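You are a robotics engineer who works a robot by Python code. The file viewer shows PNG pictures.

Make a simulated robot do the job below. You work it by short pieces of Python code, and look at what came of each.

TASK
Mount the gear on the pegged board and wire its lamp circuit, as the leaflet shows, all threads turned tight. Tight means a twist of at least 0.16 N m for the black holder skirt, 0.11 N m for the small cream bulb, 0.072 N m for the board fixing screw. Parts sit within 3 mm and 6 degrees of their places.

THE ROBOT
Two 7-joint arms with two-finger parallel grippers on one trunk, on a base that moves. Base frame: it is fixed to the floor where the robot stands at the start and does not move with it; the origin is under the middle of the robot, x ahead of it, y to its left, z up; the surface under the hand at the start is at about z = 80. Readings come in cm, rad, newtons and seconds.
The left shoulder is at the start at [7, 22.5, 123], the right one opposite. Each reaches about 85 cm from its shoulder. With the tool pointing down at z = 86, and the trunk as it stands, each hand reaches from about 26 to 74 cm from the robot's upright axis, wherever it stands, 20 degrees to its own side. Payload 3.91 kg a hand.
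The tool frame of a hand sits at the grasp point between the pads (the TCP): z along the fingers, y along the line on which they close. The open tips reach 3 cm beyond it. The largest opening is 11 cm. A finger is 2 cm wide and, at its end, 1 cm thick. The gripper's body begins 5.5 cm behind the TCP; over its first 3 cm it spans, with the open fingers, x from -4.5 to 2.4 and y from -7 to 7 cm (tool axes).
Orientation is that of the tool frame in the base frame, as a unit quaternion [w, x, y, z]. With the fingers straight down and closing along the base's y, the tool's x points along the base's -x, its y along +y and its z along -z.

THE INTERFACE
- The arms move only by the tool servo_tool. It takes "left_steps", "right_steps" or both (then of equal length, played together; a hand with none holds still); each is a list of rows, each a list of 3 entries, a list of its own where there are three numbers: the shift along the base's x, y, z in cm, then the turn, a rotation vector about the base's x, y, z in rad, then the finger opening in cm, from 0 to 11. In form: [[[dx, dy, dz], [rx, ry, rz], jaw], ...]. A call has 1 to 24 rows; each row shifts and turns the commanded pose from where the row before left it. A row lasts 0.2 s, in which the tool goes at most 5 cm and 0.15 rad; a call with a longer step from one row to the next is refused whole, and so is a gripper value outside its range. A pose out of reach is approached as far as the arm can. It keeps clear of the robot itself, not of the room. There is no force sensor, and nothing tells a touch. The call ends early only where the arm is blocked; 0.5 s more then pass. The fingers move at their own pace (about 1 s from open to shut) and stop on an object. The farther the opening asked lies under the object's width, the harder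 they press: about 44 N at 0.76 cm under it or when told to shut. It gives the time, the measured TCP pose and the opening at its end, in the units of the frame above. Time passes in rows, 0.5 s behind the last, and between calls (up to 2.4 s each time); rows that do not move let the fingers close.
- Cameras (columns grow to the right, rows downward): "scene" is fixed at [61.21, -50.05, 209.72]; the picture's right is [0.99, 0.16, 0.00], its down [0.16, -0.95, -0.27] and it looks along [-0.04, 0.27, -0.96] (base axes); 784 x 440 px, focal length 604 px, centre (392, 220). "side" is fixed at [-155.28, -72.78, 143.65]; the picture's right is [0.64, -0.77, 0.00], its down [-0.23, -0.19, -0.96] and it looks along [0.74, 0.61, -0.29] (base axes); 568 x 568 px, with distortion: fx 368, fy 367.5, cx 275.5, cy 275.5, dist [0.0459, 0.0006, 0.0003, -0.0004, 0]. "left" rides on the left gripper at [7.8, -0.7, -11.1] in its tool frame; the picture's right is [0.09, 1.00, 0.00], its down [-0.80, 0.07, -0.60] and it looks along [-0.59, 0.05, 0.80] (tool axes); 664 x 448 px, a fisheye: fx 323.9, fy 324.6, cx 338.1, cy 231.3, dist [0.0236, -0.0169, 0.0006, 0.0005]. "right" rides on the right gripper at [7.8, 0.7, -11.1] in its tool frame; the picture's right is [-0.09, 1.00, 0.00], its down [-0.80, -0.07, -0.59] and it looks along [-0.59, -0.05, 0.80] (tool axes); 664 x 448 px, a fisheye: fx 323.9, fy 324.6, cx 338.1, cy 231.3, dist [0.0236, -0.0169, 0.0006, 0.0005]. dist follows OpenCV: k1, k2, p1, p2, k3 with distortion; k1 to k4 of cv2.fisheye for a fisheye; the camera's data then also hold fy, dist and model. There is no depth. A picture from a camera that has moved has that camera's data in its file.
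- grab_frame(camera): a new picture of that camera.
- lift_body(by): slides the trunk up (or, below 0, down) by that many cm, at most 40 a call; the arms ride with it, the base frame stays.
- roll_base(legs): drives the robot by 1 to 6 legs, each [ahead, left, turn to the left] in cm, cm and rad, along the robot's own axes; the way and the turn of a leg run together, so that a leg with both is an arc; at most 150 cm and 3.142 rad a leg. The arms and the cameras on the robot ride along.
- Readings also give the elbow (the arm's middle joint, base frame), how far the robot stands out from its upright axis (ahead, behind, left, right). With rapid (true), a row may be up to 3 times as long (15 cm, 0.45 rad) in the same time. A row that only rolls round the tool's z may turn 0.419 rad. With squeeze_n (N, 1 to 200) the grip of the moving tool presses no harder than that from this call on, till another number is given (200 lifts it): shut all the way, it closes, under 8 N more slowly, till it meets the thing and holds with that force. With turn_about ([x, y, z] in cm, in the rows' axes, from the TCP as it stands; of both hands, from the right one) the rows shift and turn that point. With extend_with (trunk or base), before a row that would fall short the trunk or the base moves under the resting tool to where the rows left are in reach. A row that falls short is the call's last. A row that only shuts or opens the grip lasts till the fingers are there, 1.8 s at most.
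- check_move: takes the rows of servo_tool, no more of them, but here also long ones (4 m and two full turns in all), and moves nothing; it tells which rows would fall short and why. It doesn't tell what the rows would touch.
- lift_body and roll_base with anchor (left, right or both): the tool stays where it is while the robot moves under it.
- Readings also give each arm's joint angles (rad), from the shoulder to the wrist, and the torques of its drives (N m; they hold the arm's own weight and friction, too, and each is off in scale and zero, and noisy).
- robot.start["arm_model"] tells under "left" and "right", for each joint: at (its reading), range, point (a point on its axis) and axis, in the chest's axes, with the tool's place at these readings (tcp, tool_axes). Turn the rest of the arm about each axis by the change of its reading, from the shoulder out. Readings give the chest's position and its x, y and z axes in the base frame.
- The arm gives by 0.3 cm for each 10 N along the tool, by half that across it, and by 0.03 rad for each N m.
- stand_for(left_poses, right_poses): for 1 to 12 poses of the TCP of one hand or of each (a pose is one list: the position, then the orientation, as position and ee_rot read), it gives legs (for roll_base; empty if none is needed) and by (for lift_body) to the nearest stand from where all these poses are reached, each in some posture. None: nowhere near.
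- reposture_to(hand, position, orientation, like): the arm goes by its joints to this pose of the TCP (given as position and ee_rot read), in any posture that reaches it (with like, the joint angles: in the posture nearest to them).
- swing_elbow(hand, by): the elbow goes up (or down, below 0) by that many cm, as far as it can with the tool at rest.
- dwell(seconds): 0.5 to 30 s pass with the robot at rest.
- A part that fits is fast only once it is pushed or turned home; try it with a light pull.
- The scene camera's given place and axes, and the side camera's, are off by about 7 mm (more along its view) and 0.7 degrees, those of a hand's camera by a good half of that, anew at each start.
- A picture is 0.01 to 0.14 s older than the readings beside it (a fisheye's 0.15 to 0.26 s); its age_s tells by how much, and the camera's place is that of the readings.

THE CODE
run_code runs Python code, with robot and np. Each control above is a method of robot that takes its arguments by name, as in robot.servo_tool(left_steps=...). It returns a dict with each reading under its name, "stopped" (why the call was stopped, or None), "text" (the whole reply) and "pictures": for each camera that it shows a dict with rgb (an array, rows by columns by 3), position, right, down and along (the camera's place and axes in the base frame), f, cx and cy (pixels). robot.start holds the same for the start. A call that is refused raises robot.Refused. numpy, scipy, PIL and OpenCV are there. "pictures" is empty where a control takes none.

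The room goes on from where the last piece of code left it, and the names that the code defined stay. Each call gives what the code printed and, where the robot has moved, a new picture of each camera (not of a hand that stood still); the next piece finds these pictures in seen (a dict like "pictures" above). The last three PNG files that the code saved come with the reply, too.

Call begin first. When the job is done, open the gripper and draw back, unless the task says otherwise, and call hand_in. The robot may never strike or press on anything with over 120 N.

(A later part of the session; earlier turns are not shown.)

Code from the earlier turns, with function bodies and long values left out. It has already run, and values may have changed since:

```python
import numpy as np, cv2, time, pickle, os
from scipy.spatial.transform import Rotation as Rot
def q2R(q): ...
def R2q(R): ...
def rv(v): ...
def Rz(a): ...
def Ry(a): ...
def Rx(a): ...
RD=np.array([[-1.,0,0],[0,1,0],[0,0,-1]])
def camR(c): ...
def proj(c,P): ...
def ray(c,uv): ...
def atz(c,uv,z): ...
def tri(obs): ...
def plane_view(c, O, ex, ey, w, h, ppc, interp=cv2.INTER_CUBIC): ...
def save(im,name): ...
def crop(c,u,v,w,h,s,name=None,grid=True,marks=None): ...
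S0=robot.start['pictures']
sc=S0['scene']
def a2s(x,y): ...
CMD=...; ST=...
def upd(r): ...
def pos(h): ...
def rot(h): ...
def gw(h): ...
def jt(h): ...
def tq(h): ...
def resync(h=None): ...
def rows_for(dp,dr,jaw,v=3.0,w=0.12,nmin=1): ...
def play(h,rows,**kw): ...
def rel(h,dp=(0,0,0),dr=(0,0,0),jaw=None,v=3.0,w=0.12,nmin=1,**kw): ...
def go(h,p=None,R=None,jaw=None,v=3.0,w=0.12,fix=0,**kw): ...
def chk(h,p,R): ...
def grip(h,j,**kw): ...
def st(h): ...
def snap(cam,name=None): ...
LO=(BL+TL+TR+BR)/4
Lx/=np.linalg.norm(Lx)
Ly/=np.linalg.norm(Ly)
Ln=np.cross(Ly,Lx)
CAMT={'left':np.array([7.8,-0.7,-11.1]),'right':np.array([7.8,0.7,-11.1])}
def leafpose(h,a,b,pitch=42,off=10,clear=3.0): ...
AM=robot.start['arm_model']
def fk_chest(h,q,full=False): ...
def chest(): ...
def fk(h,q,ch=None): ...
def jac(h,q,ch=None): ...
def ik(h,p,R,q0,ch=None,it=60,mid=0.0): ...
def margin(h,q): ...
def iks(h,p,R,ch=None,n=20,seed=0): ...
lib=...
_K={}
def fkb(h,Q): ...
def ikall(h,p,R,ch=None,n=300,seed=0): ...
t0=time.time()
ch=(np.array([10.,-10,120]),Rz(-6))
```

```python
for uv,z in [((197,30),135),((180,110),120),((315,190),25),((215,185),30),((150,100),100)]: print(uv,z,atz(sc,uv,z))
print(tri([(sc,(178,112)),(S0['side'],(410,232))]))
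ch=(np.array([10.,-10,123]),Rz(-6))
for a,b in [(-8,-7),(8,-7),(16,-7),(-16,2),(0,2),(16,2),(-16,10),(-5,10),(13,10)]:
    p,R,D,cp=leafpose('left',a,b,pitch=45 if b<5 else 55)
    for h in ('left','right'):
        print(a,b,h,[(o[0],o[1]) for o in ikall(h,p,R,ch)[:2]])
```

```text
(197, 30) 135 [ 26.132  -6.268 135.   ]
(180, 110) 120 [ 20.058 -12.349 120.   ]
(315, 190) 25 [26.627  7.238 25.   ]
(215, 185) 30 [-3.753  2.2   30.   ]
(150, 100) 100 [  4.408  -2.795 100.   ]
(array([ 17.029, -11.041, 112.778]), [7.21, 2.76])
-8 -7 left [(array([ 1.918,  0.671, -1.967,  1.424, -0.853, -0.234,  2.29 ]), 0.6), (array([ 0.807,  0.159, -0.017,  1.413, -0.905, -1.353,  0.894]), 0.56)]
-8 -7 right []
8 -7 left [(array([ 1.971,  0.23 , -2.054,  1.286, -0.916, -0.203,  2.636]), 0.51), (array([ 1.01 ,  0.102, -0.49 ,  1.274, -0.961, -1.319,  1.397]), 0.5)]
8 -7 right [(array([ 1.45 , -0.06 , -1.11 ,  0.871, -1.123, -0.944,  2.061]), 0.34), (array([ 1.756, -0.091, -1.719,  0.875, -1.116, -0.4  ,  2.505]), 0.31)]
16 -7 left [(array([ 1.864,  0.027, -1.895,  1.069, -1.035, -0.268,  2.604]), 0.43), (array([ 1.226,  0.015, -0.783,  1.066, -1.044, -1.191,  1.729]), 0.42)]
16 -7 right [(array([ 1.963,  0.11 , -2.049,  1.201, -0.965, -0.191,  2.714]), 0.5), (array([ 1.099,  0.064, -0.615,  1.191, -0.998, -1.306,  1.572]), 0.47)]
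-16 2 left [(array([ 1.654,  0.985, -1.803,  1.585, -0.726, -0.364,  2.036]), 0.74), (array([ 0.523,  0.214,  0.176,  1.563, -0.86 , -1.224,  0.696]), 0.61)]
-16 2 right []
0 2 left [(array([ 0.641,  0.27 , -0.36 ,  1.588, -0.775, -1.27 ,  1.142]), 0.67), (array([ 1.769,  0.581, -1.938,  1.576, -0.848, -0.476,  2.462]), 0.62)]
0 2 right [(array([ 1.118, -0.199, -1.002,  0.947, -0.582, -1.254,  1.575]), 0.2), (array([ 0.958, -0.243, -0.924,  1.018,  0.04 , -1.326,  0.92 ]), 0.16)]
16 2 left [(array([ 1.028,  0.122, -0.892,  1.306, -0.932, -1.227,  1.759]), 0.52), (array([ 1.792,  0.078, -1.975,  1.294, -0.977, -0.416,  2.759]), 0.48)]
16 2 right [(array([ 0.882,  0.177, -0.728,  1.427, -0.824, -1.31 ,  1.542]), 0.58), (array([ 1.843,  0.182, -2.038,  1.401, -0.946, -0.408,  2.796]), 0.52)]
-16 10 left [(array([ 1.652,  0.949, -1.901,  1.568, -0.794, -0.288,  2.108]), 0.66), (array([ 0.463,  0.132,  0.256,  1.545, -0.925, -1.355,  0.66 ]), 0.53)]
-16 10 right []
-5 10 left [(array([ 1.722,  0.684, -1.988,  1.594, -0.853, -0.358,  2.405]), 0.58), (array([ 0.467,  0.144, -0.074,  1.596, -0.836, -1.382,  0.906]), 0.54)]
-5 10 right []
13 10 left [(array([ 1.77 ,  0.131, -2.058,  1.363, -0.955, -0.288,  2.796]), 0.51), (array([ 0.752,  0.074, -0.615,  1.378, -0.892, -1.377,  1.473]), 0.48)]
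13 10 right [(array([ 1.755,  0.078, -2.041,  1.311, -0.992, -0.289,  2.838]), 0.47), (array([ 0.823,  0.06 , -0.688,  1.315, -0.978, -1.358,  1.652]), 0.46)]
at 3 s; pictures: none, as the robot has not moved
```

```python
lib = r'''
def roll(a,l,t=0,**kw):
    r=upd(robot.roll_base(legs=[[float(a),float(l),float(t)]],**kw)); resync()
    print('base',ST['robot x, y, heading'],'stopped',r['stopped']); return r
def lift(b,**kw):
    r=upd(robot.lift_body(by=float(b),**kw)); resync(); print('chest',ST['chest position'],r['stopped']); return r
def repost(h,p,R,like=None):
    kw={} if like is None else {'like':[float(x) for x in like]}
    r=upd(robot.reposture_to(hand=h,position=[float(x) for x in p],orientation=R2q(R),**kw)); resync(h)
    if r['stopped']: print('STOPPED',r['stopped'])
    return r
'''
open('lib5.py','w').write(lib); exec(lib)
rel('left',[-5,4,6])
roll(10,-6,-0.109)
st('left'); st('right')
p,R,D,cp=leafpose('left',-8,-7,pitch=45)
p0=p+Ln*14
s=ikall('left',p0,R); print(p0,s[:3])
```

```text
base [9.79, -7.03, -0.115] stopped None
left p [ 67.    -7.15 110.05] rv(RD) [ -2.826 -45.211  -6.475] gw 11.01 q [ 2.548  0.099 -2.449  1.957 -0.698 -0.11  -2.993] t 6.0
right p [ 41.4  -46.72 104.18] rv(RD) [ 0.229  0.115 -6.538] gw 11.0 q [-0.188  1.916  0.295  2.183 -1.443  0.328  2.288] t 6.0
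[ 70.848   6.074 115.268] [(array([ 2.283,  0.808, -2.054,  1.922, -1.071, -0.222,  2.633]), 0.39, array([ 38.663,  33.367, 136.68 ])), (array([-0.881,  2.326,  1.116,  1.919, -1.087, -0.232,  2.625]), 0.24, array([ 38.83 ,  33.511, 136.237])), (array([ 0.592,  0.006, -0.081,  1.997, -0.015, -1.802,  0.09 ]), 0.2, array([37.433, 12.957, 99.203]))]
at 6 s; pictures: scene, right, left, side
```

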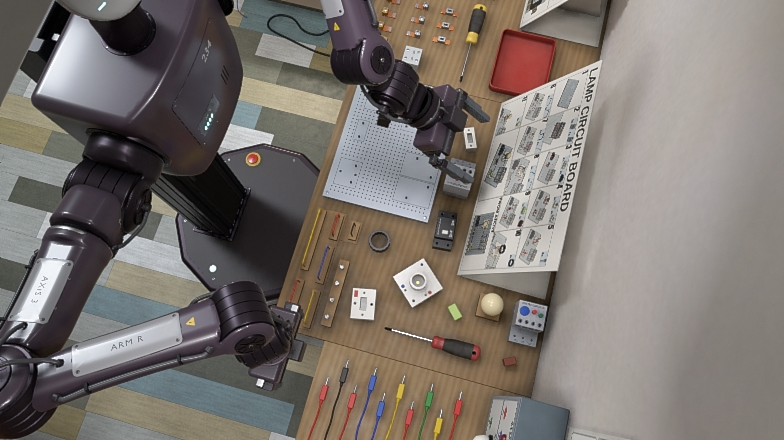

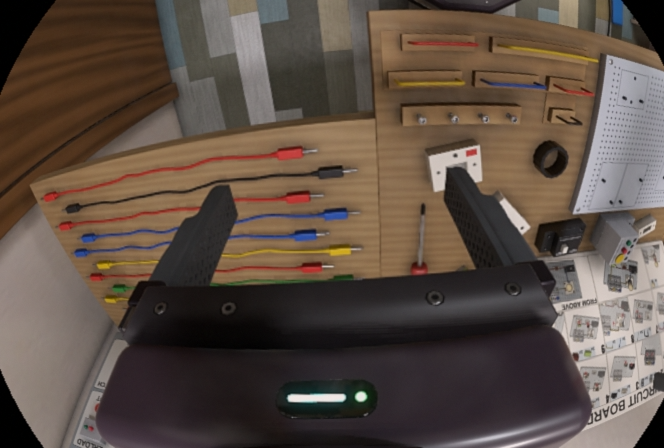

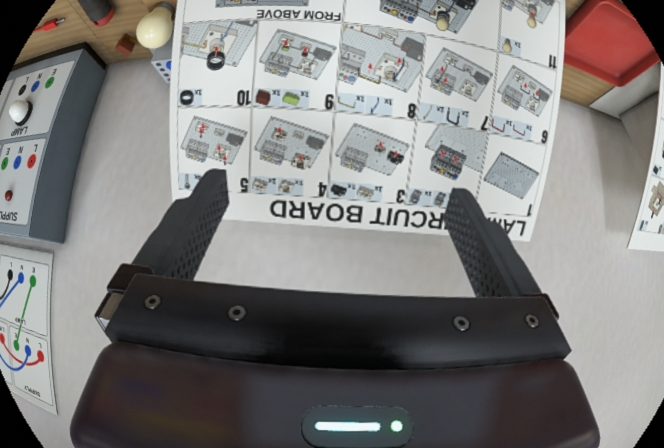

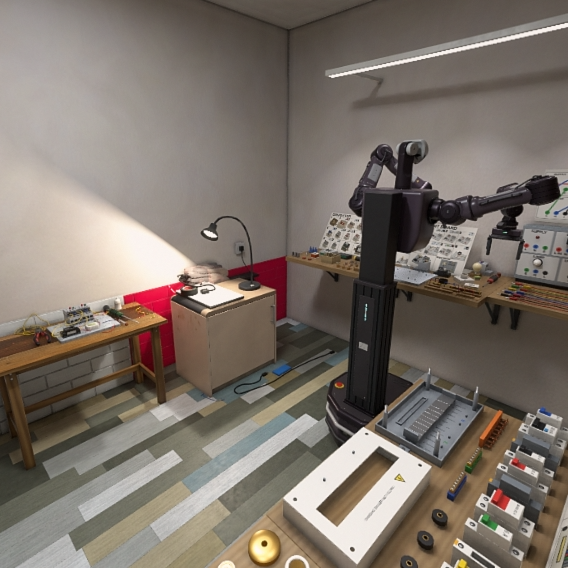

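```python
def spin(h,deg,w=0.4,**kw):
    z=CMD[h][1][:,2]; return rel(h,dr=z*np.radians(deg),w=w,**kw)
spin('left',-270,w=0.14)
st('left')
go('left',p0,R); st('left')
p1=p+Ln*2
go('left',p1,R,v=2); st('left')
c=snap('left','leaf1')
save(plane_view(c,LO-8*Lx-7*Ly,Lx,Ly,26,14,56),'a.png')
```

```text
left p [ 66.95  -7.11 110.01] rv(RD) [ 33.538 -38.027 -91.107] gw 11.01 q [ 2.018  0.449 -1.822  1.88  -1.269 -0.417  1.408] t 13.7
left p [ 70.76   6.15 115.33] rv(RD) [ -2.354 -44.956  -6.59 ] gw 11.01 q [ 1.943  0.88  -1.613  1.904 -1.304 -0.368  2.546] t 16.9
left p [ 81.33   4.64 109.39] rv(RD) [ -2.588 -45.062  -6.471] gw 11.01 q [ 1.799  0.689 -1.717  1.482 -1.011 -0.375  2.283] t 18.8
at 19 s; pictures: scene, left, side, a.png
```

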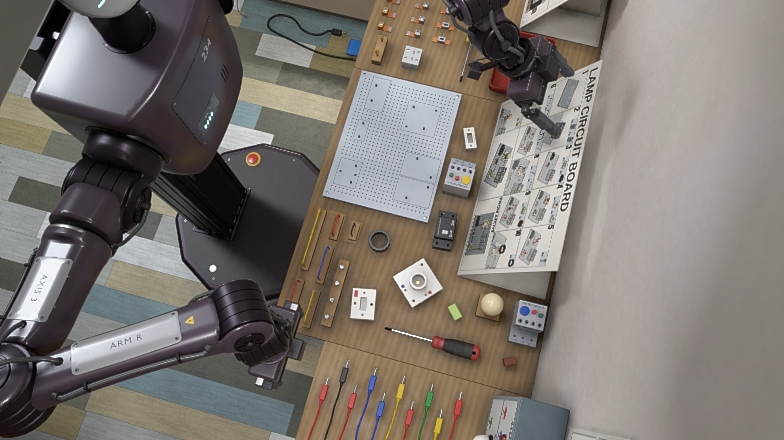

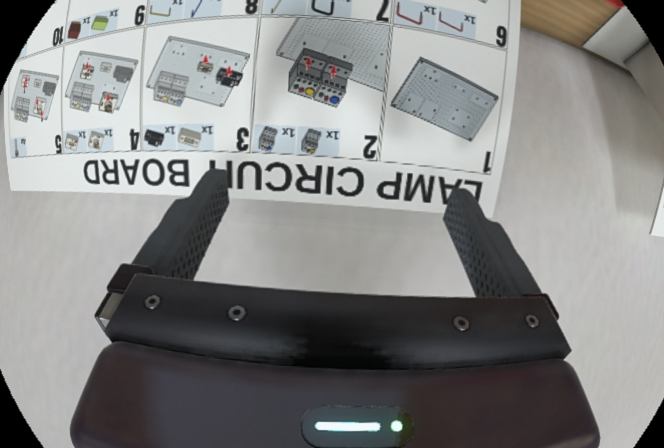

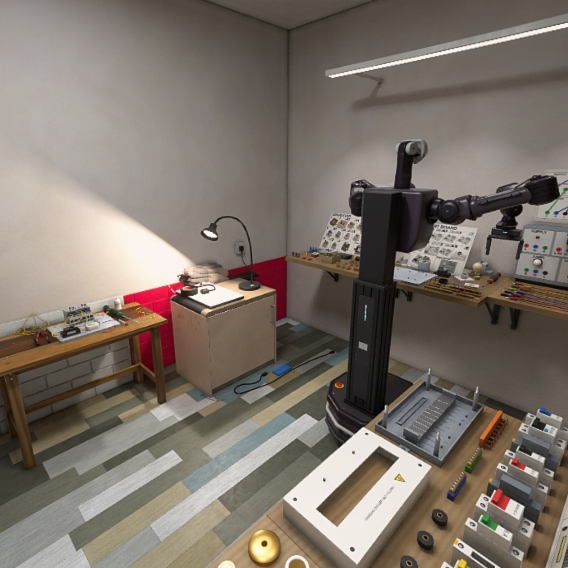

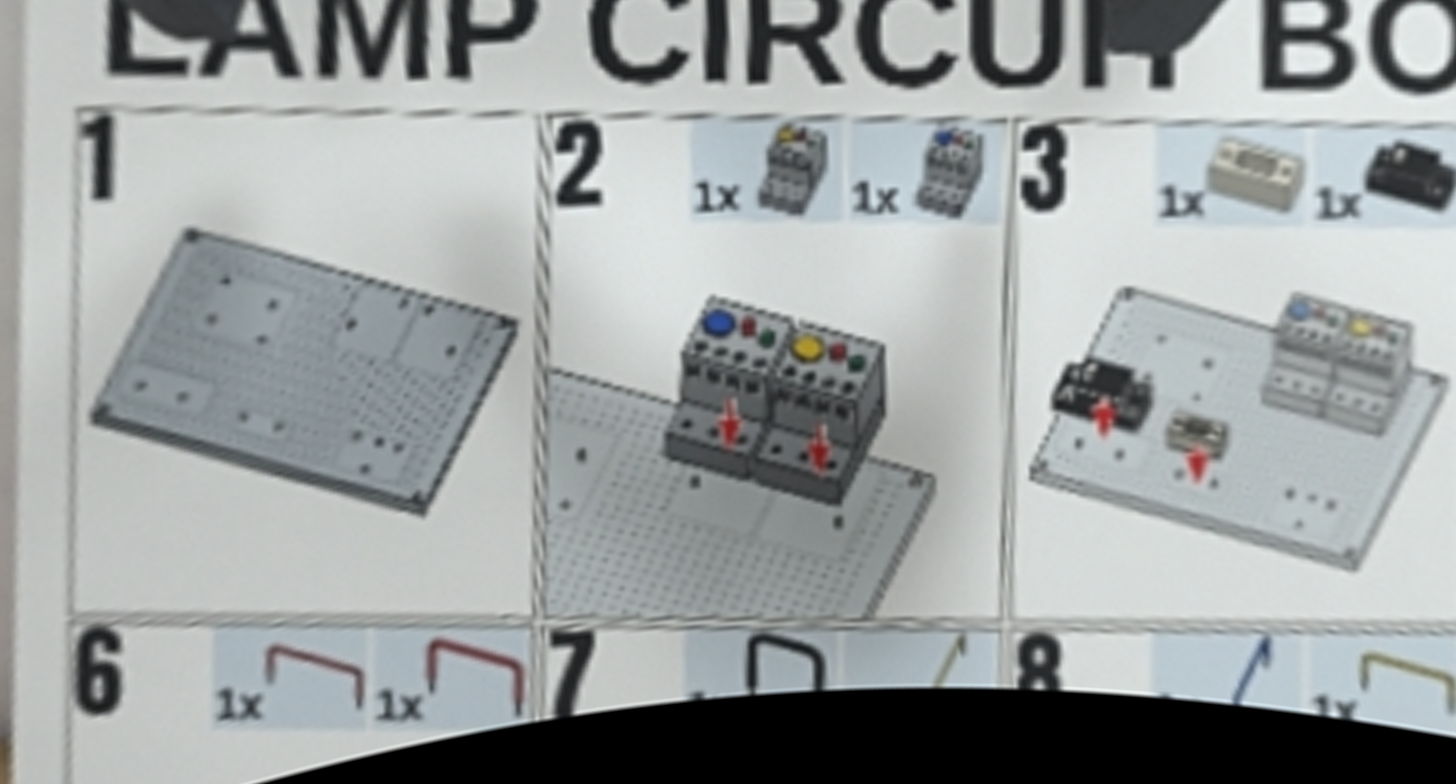

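```python
def viewleaf(a,b,name,pitch=45,off=12,w=18,hh=10,s=80):
    p,R,D,cp=leafpose('left',a,b,pitch=pitch,off=off,clear=3.5)
    r=go('left',p,R,v=2)
    c=snap('left',name)
    save(plane_view(c,LO+a*Lx+b*Ly,Lx,Ly,w,hh,s),name+'.png')
viewleaf(0,-7.5,'l3')
viewleaf(12,-7.5,'l45')
viewleaf(12,1.5,'l910')
st('left')
```

```text
left p [ 75.51 -14.84 101.15] rv(RD) [ -2.471 -44.593  -6.589] gw 11.01 q [ 1.665  0.183 -1.752  1.325 -1.072 -0.578  2.62 ] t 24.3
at 24 s; pictures: scene, left, side, l3.png, l45.png, l910.png
```

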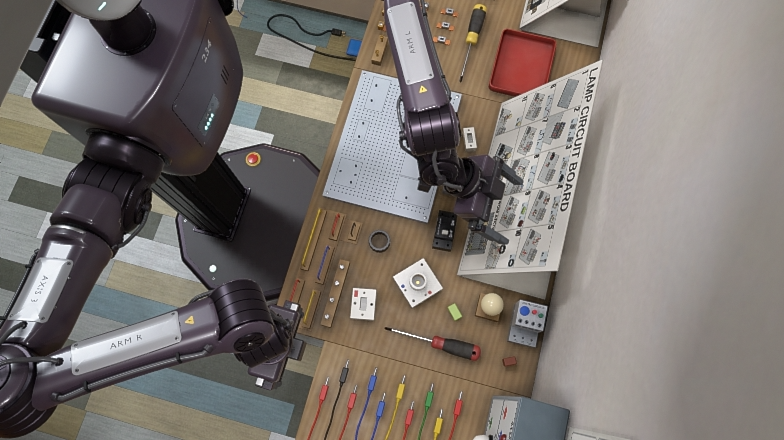

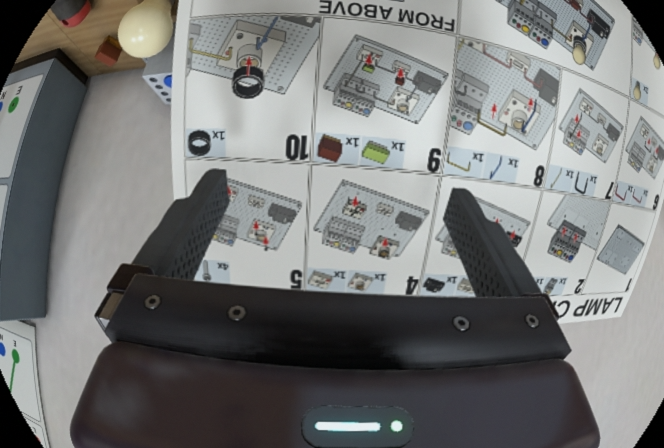

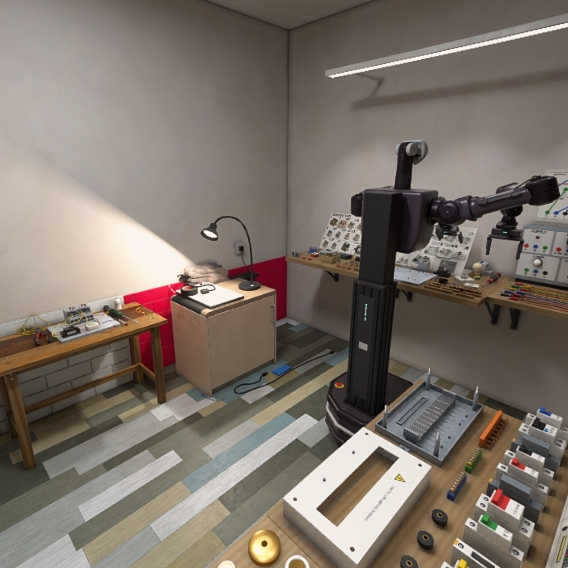

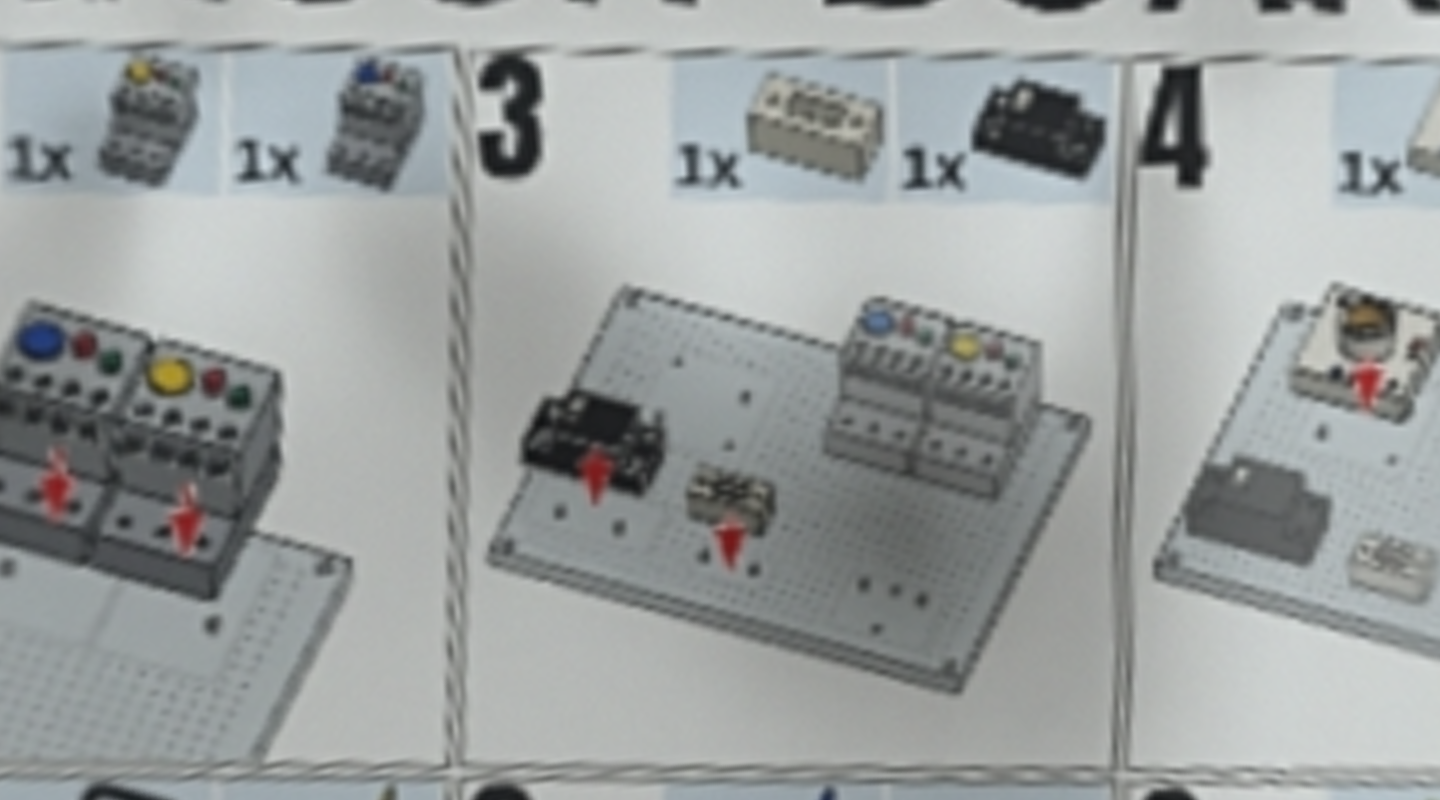

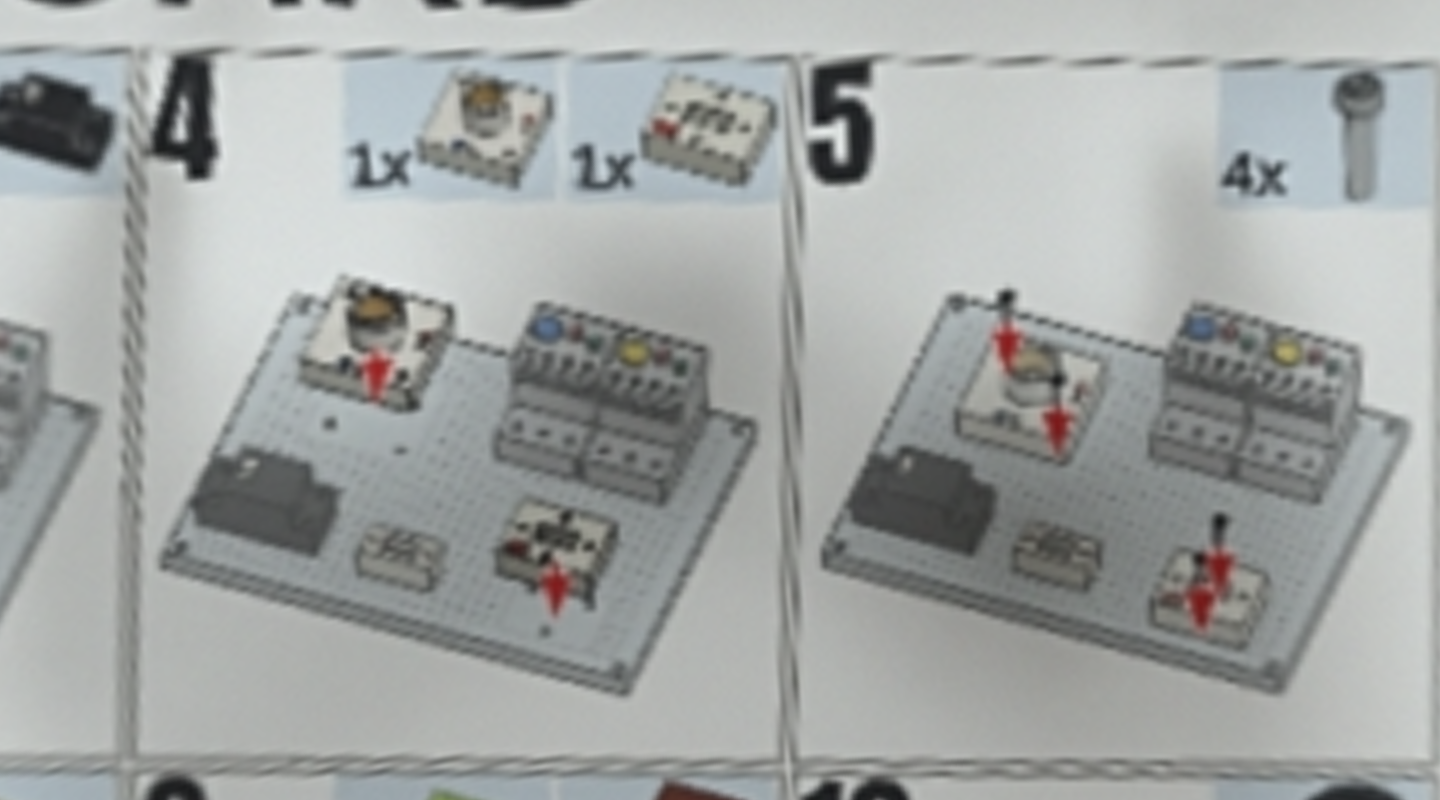

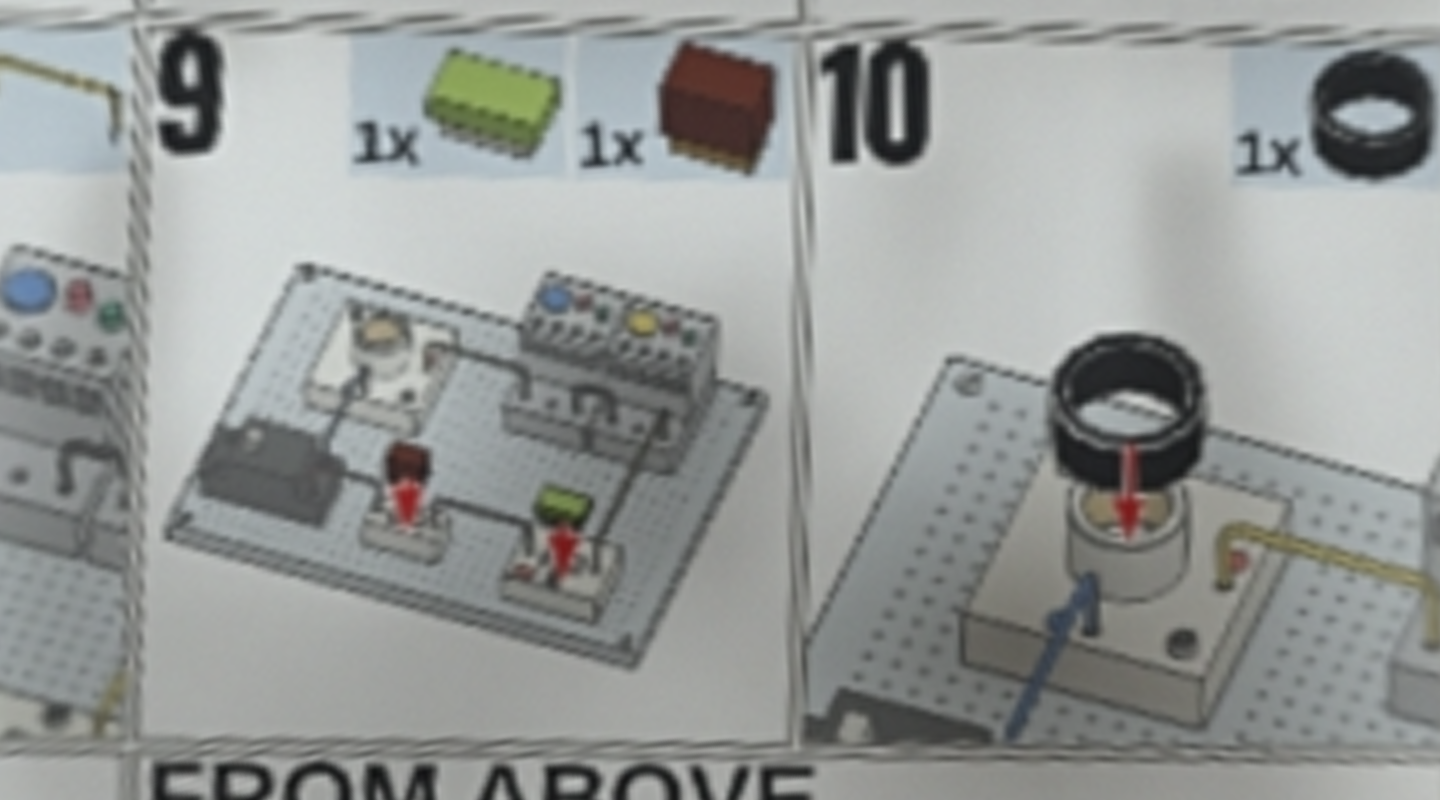

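```python
viewleaf(0,1.5,'l8',w=12,hh=10,s=110)
viewleaf(-8,1.5,'l7',w=12,hh=10,s=110)
viewleaf(-15.5,1.5,'l6',w=12,hh=10,s=110)
st('left')
```

```text
left p [ 79.1   12.23 100.42] rv(RD) [ -2.235 -44.808  -6.468] gw 11.01 q [ 1.737  0.922 -1.885  1.632 -0.756 -0.407  2.162] t 29.7
at 30 s; pictures: scene, left, side, l8.png, l7.png, l6.png
```

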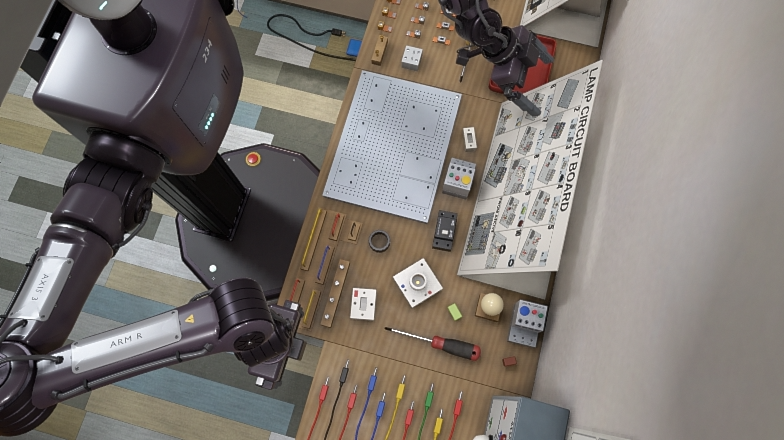

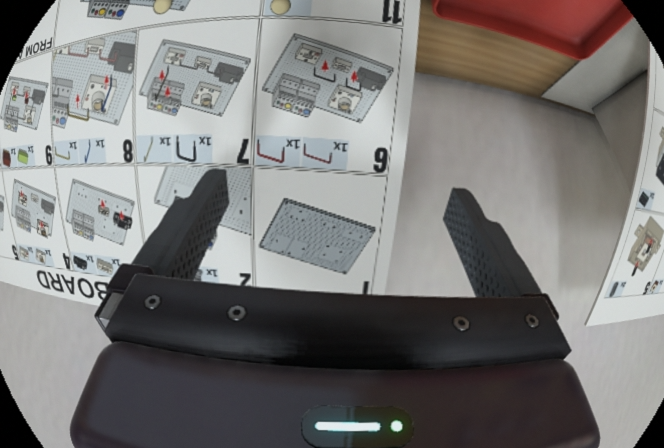

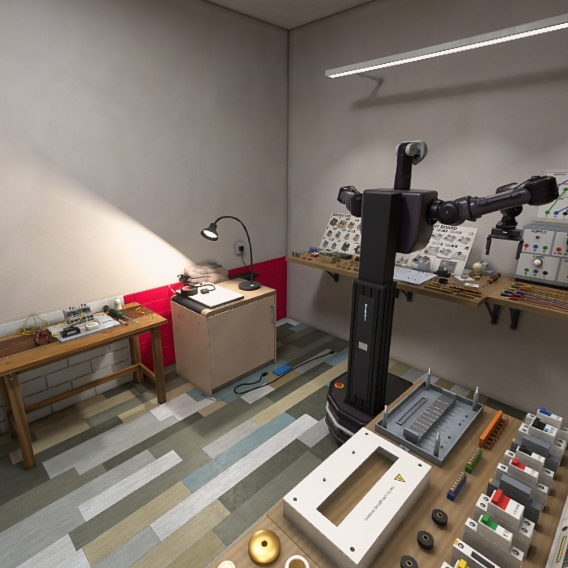

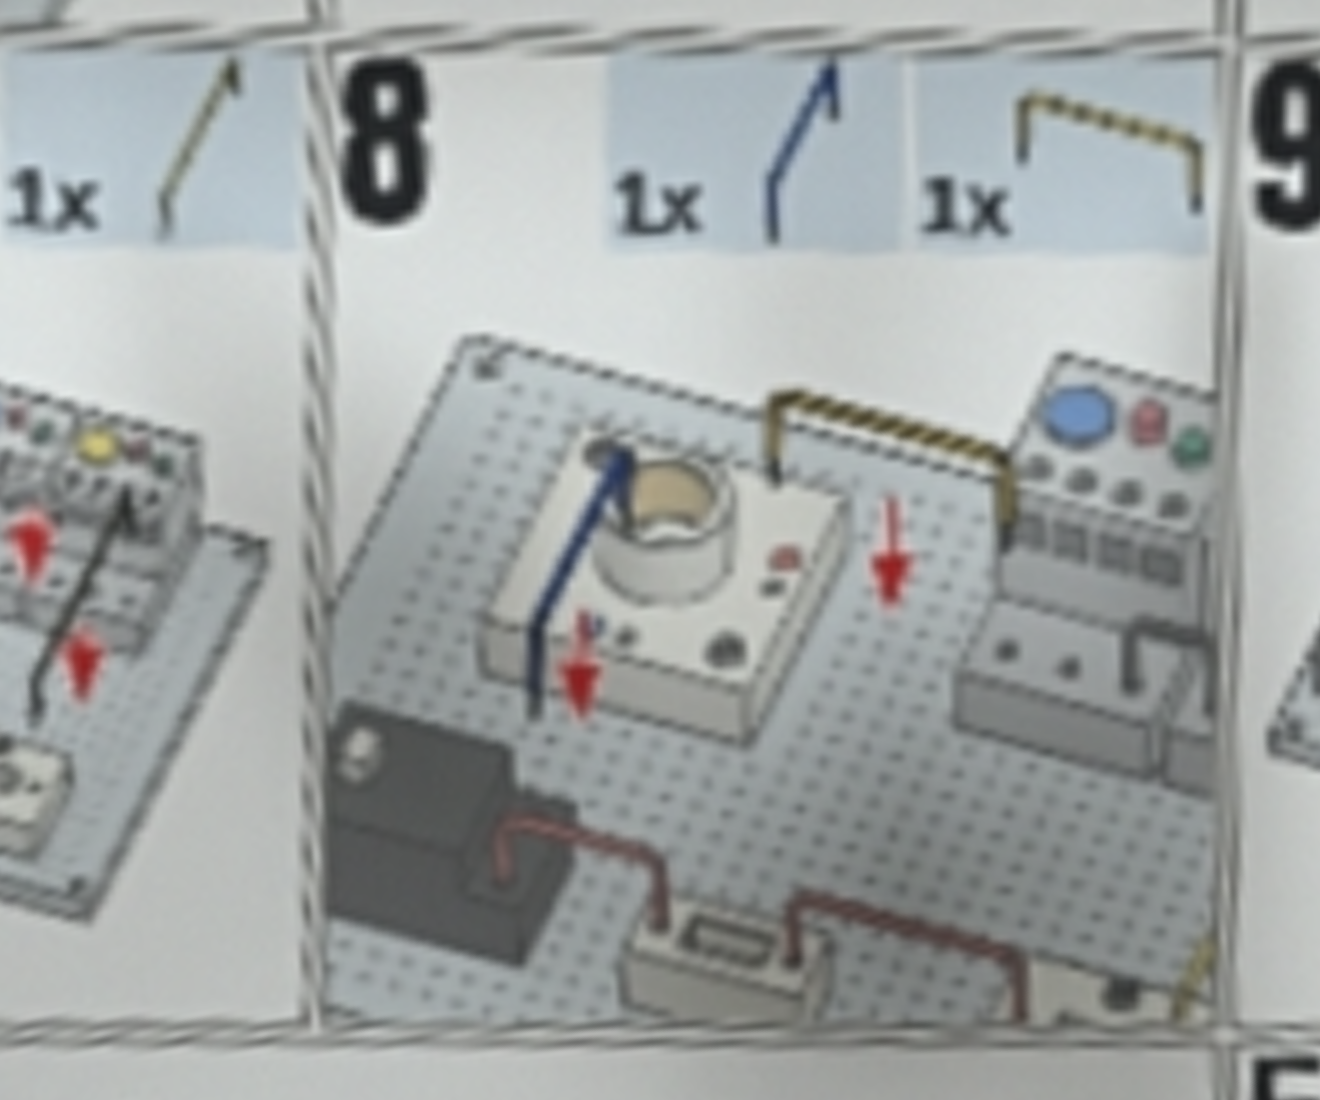

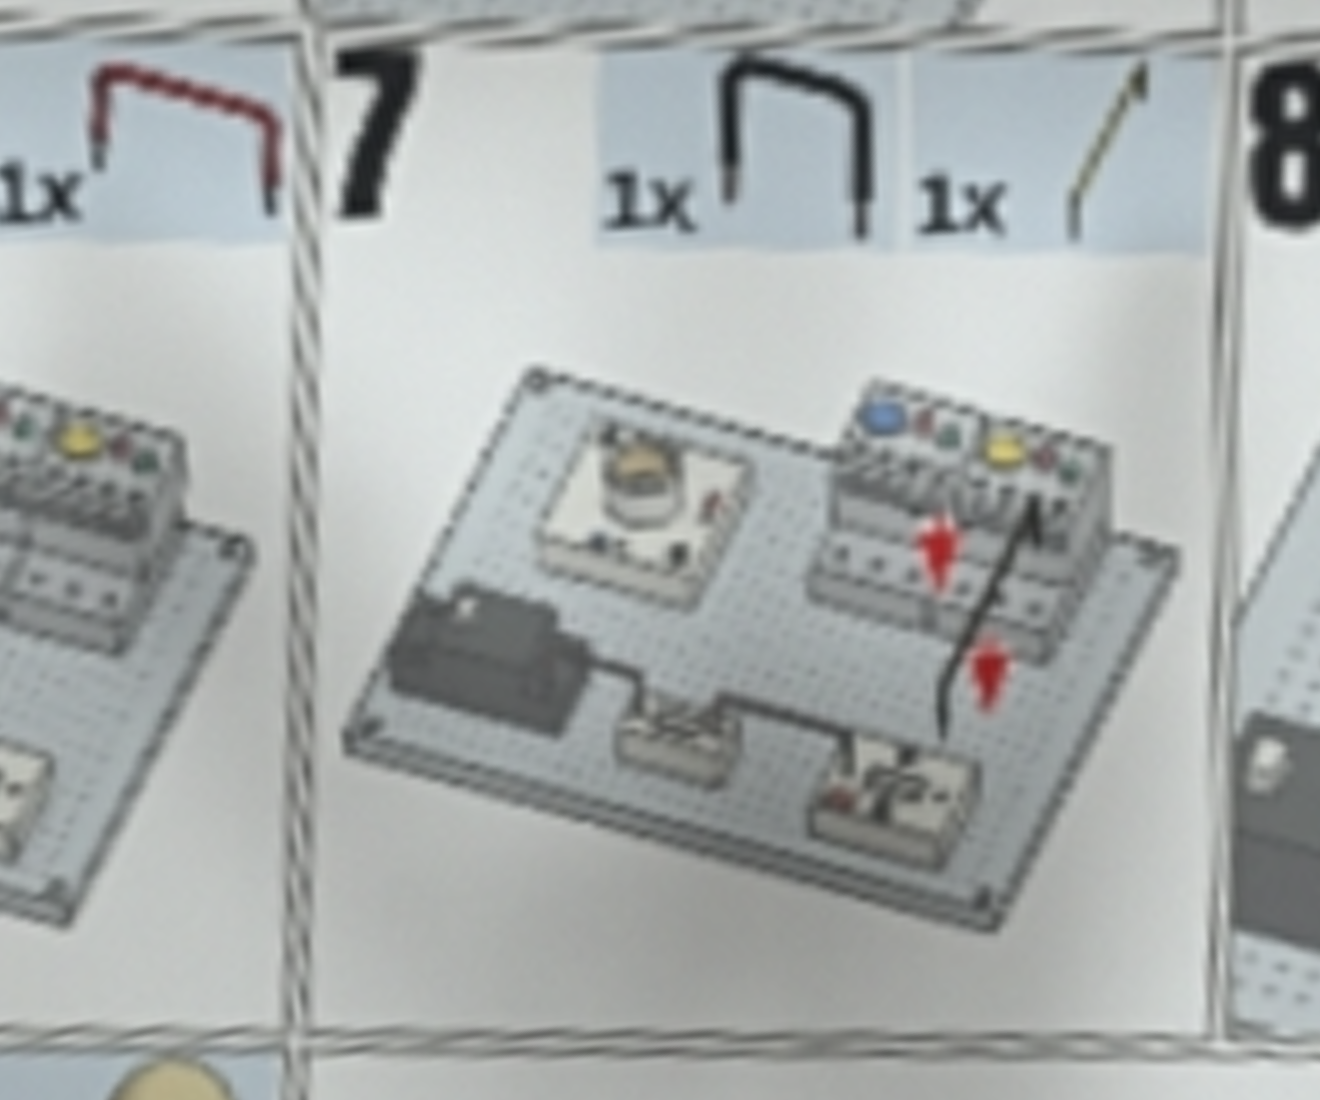

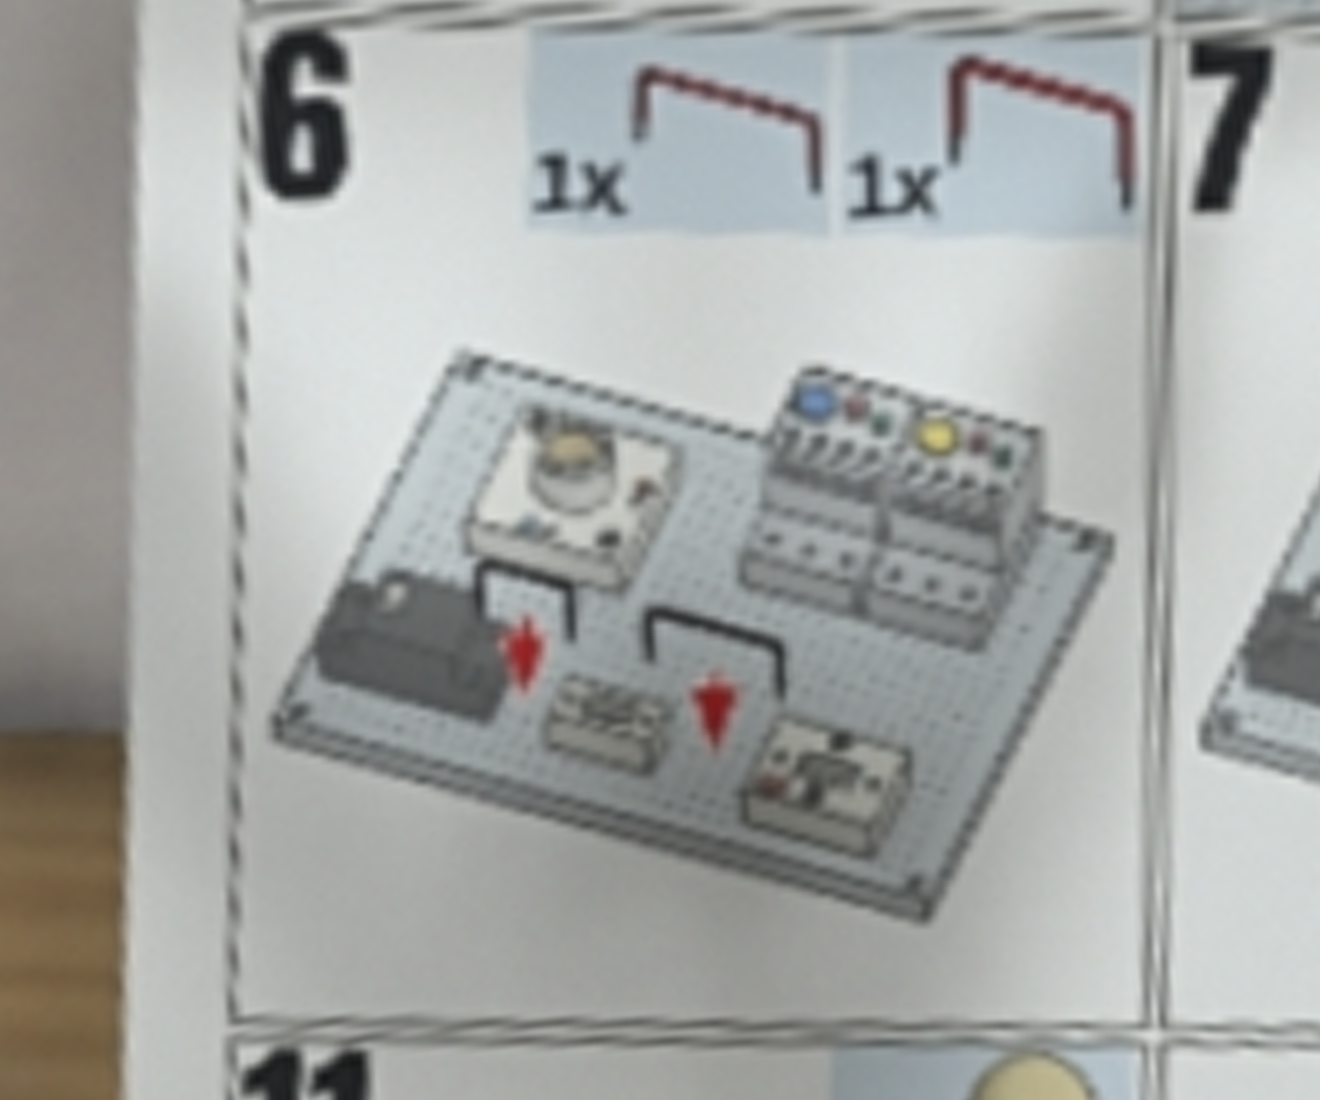

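```python
viewleaf(-15.5,10,'l11',pitch=50,w=12,hh=10,s=90)
viewleaf(-4,10,'l12',pitch=50,w=16,hh=10,s=90)
viewleaf(12,10,'l13',pitch=50,w=14,hh=10,s=100)
st('left')
```

```text
left p [ 71.73 -14.73  94.34] rv(RD) [ -2.809 -39.906  -6.553] gw 11.01 q [ 1.557  0.192 -1.78   1.384 -1.054 -0.613  2.667] t 34.9
at 35 s; pictures: scene, left, side, l11.png, l12.png, l13.png
```

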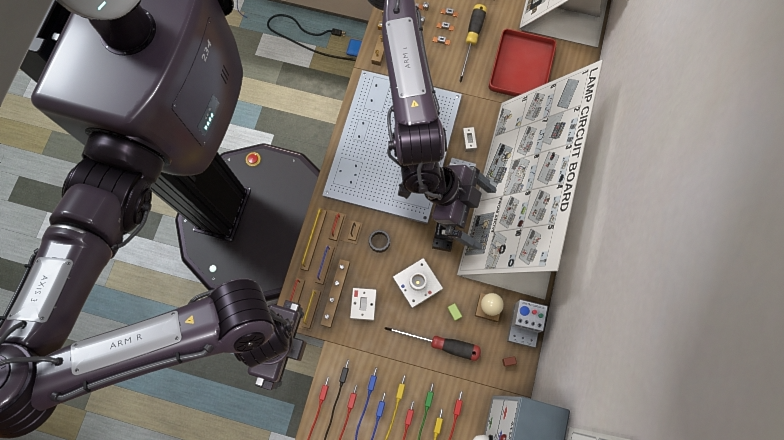

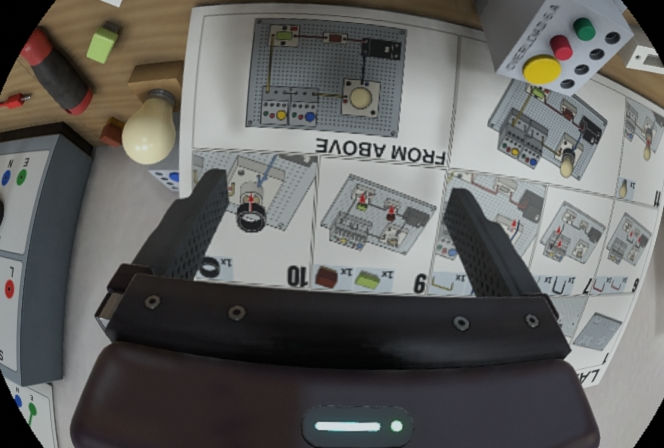

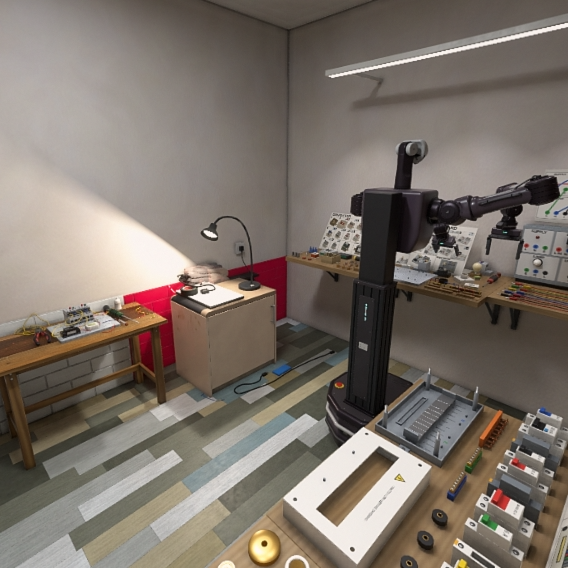

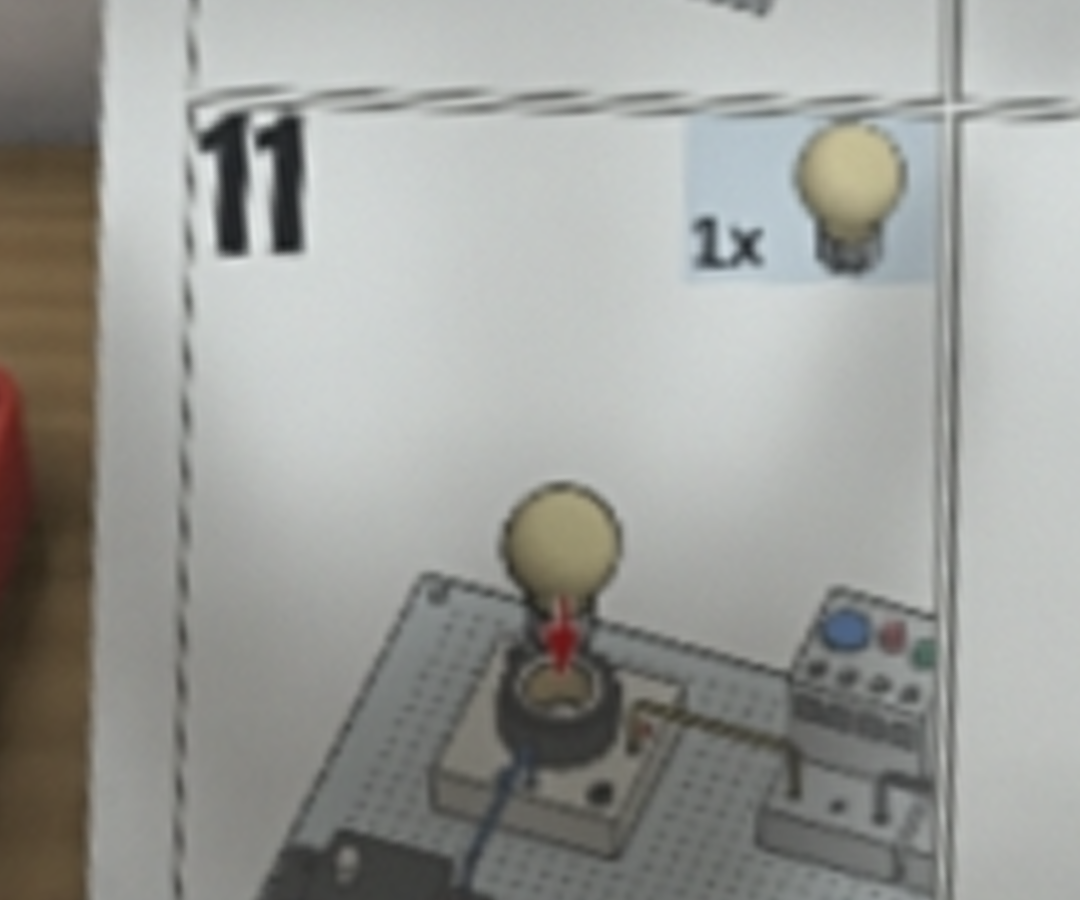

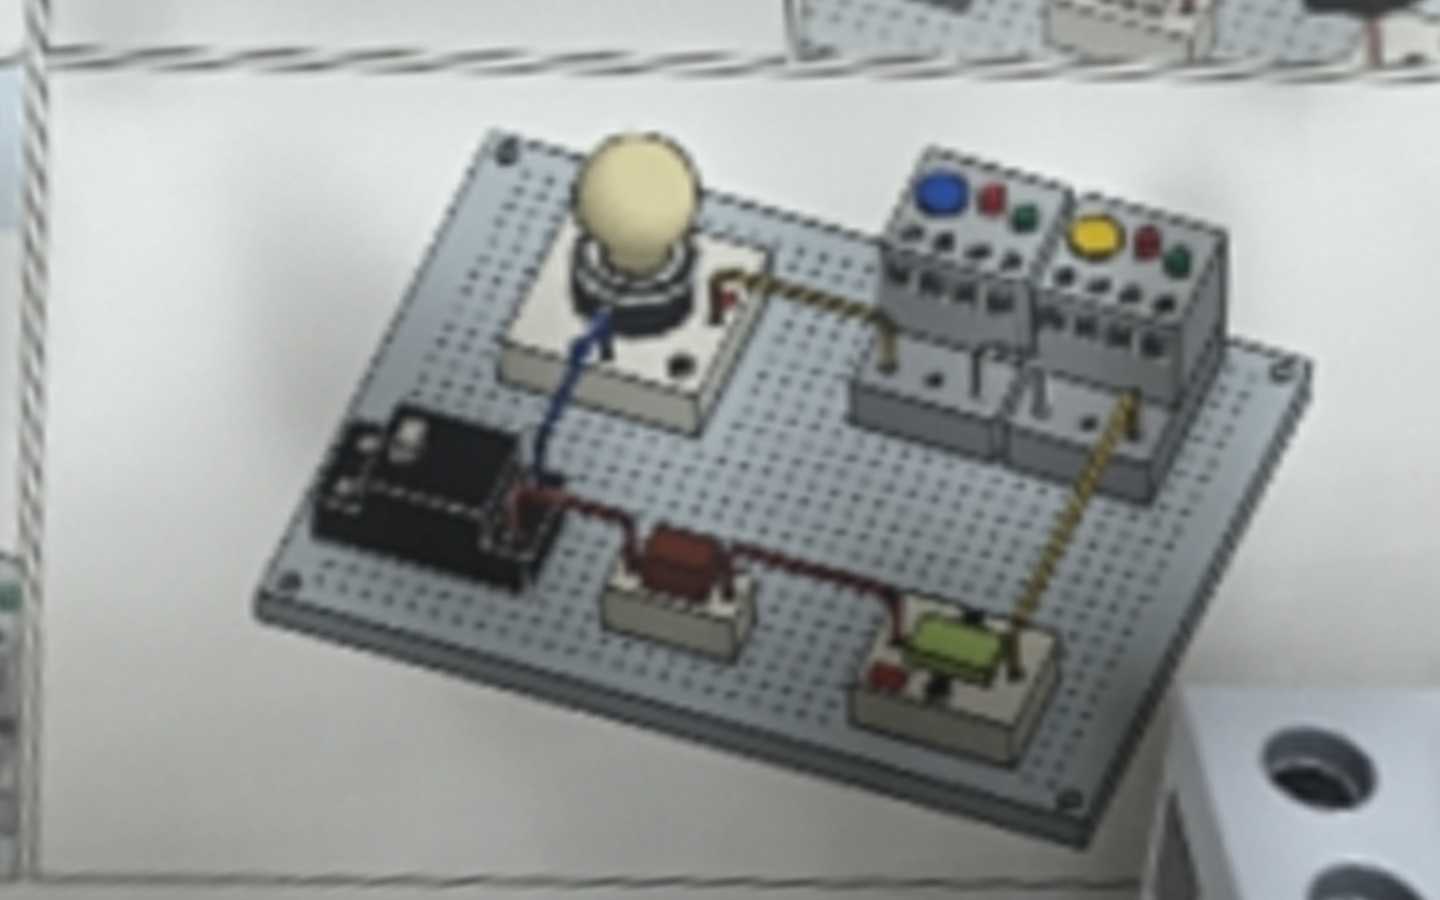

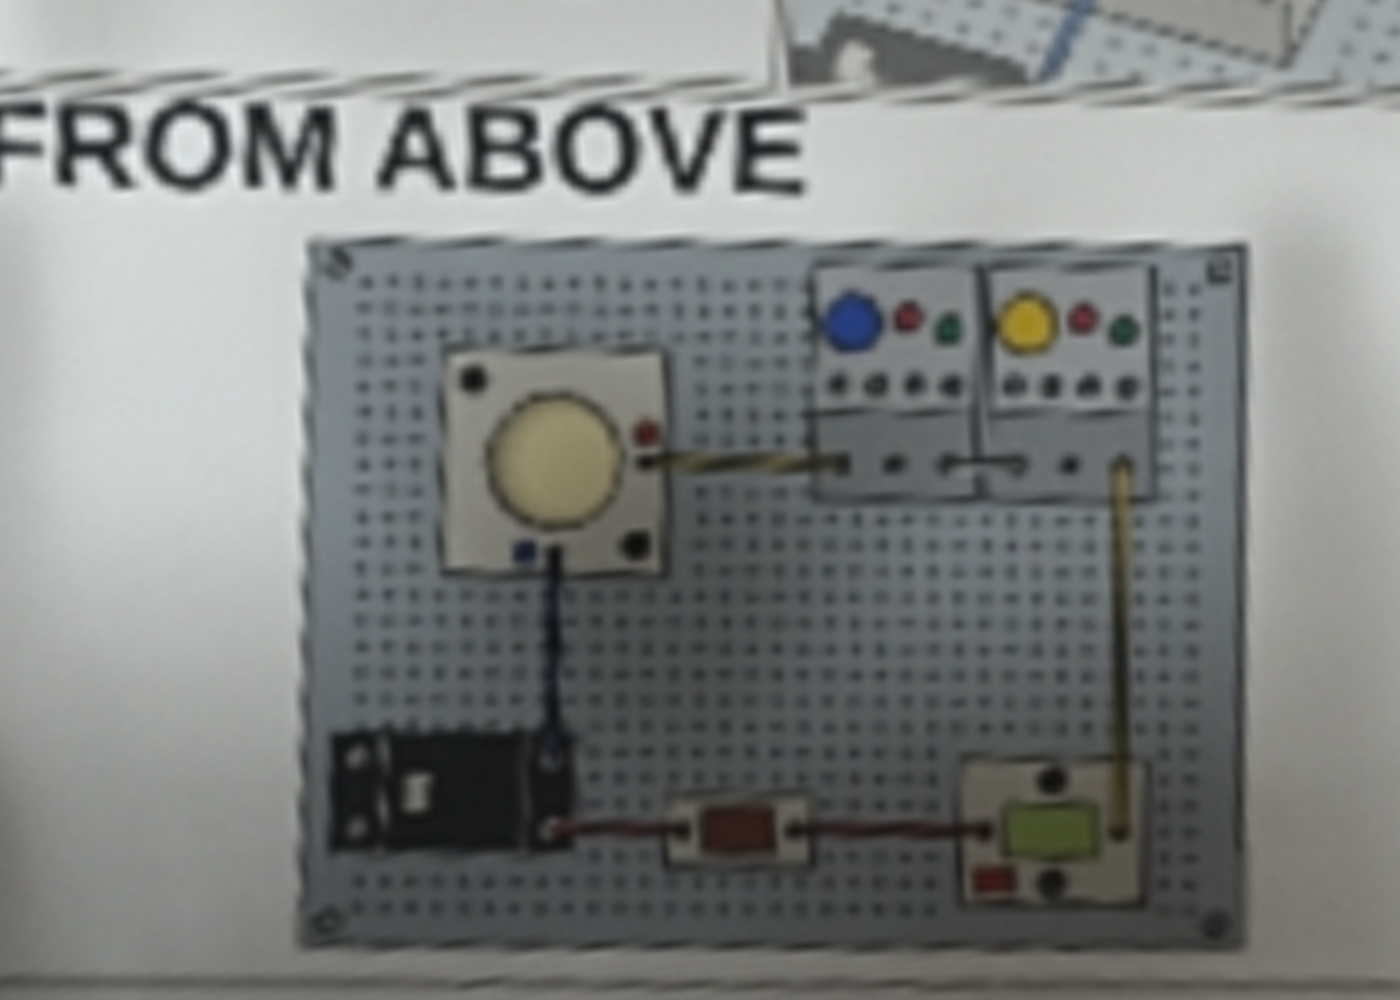

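```python
def TR(yaw,pitch=0,rollv=0):
    # pitch>0: tool tip leans toward the camera's side (camera looks more steeply down)
    return Rz(yaw)@Rx(rollv)@Ry(pitch)@RD
go('left',[60,-5,103],TR(-6,-20))
go('left',[56,4,100],TR(-6,10)); st('left')
c=snap('left','cl0')
c2=snap('left'); print(c['position'],c2['position'],c['right'],c2['right'])
crop(c,332,150,500,300,3,'a.png')
```

```text
left p [56.04  3.79 99.91] rv(RD) [ 0.344 10.1   -5.739] gw 11.01 q [ 2.046  0.569 -2.098  1.789 -1.302  0.492  2.728] t 38.7
[ 50.29   3.74 112.38] [ 50.29   3.74 112.38] [0.014 1.    0.011] [0.014 1.    0.011]
at 39 s; pictures: scene, left, side, a.png
```

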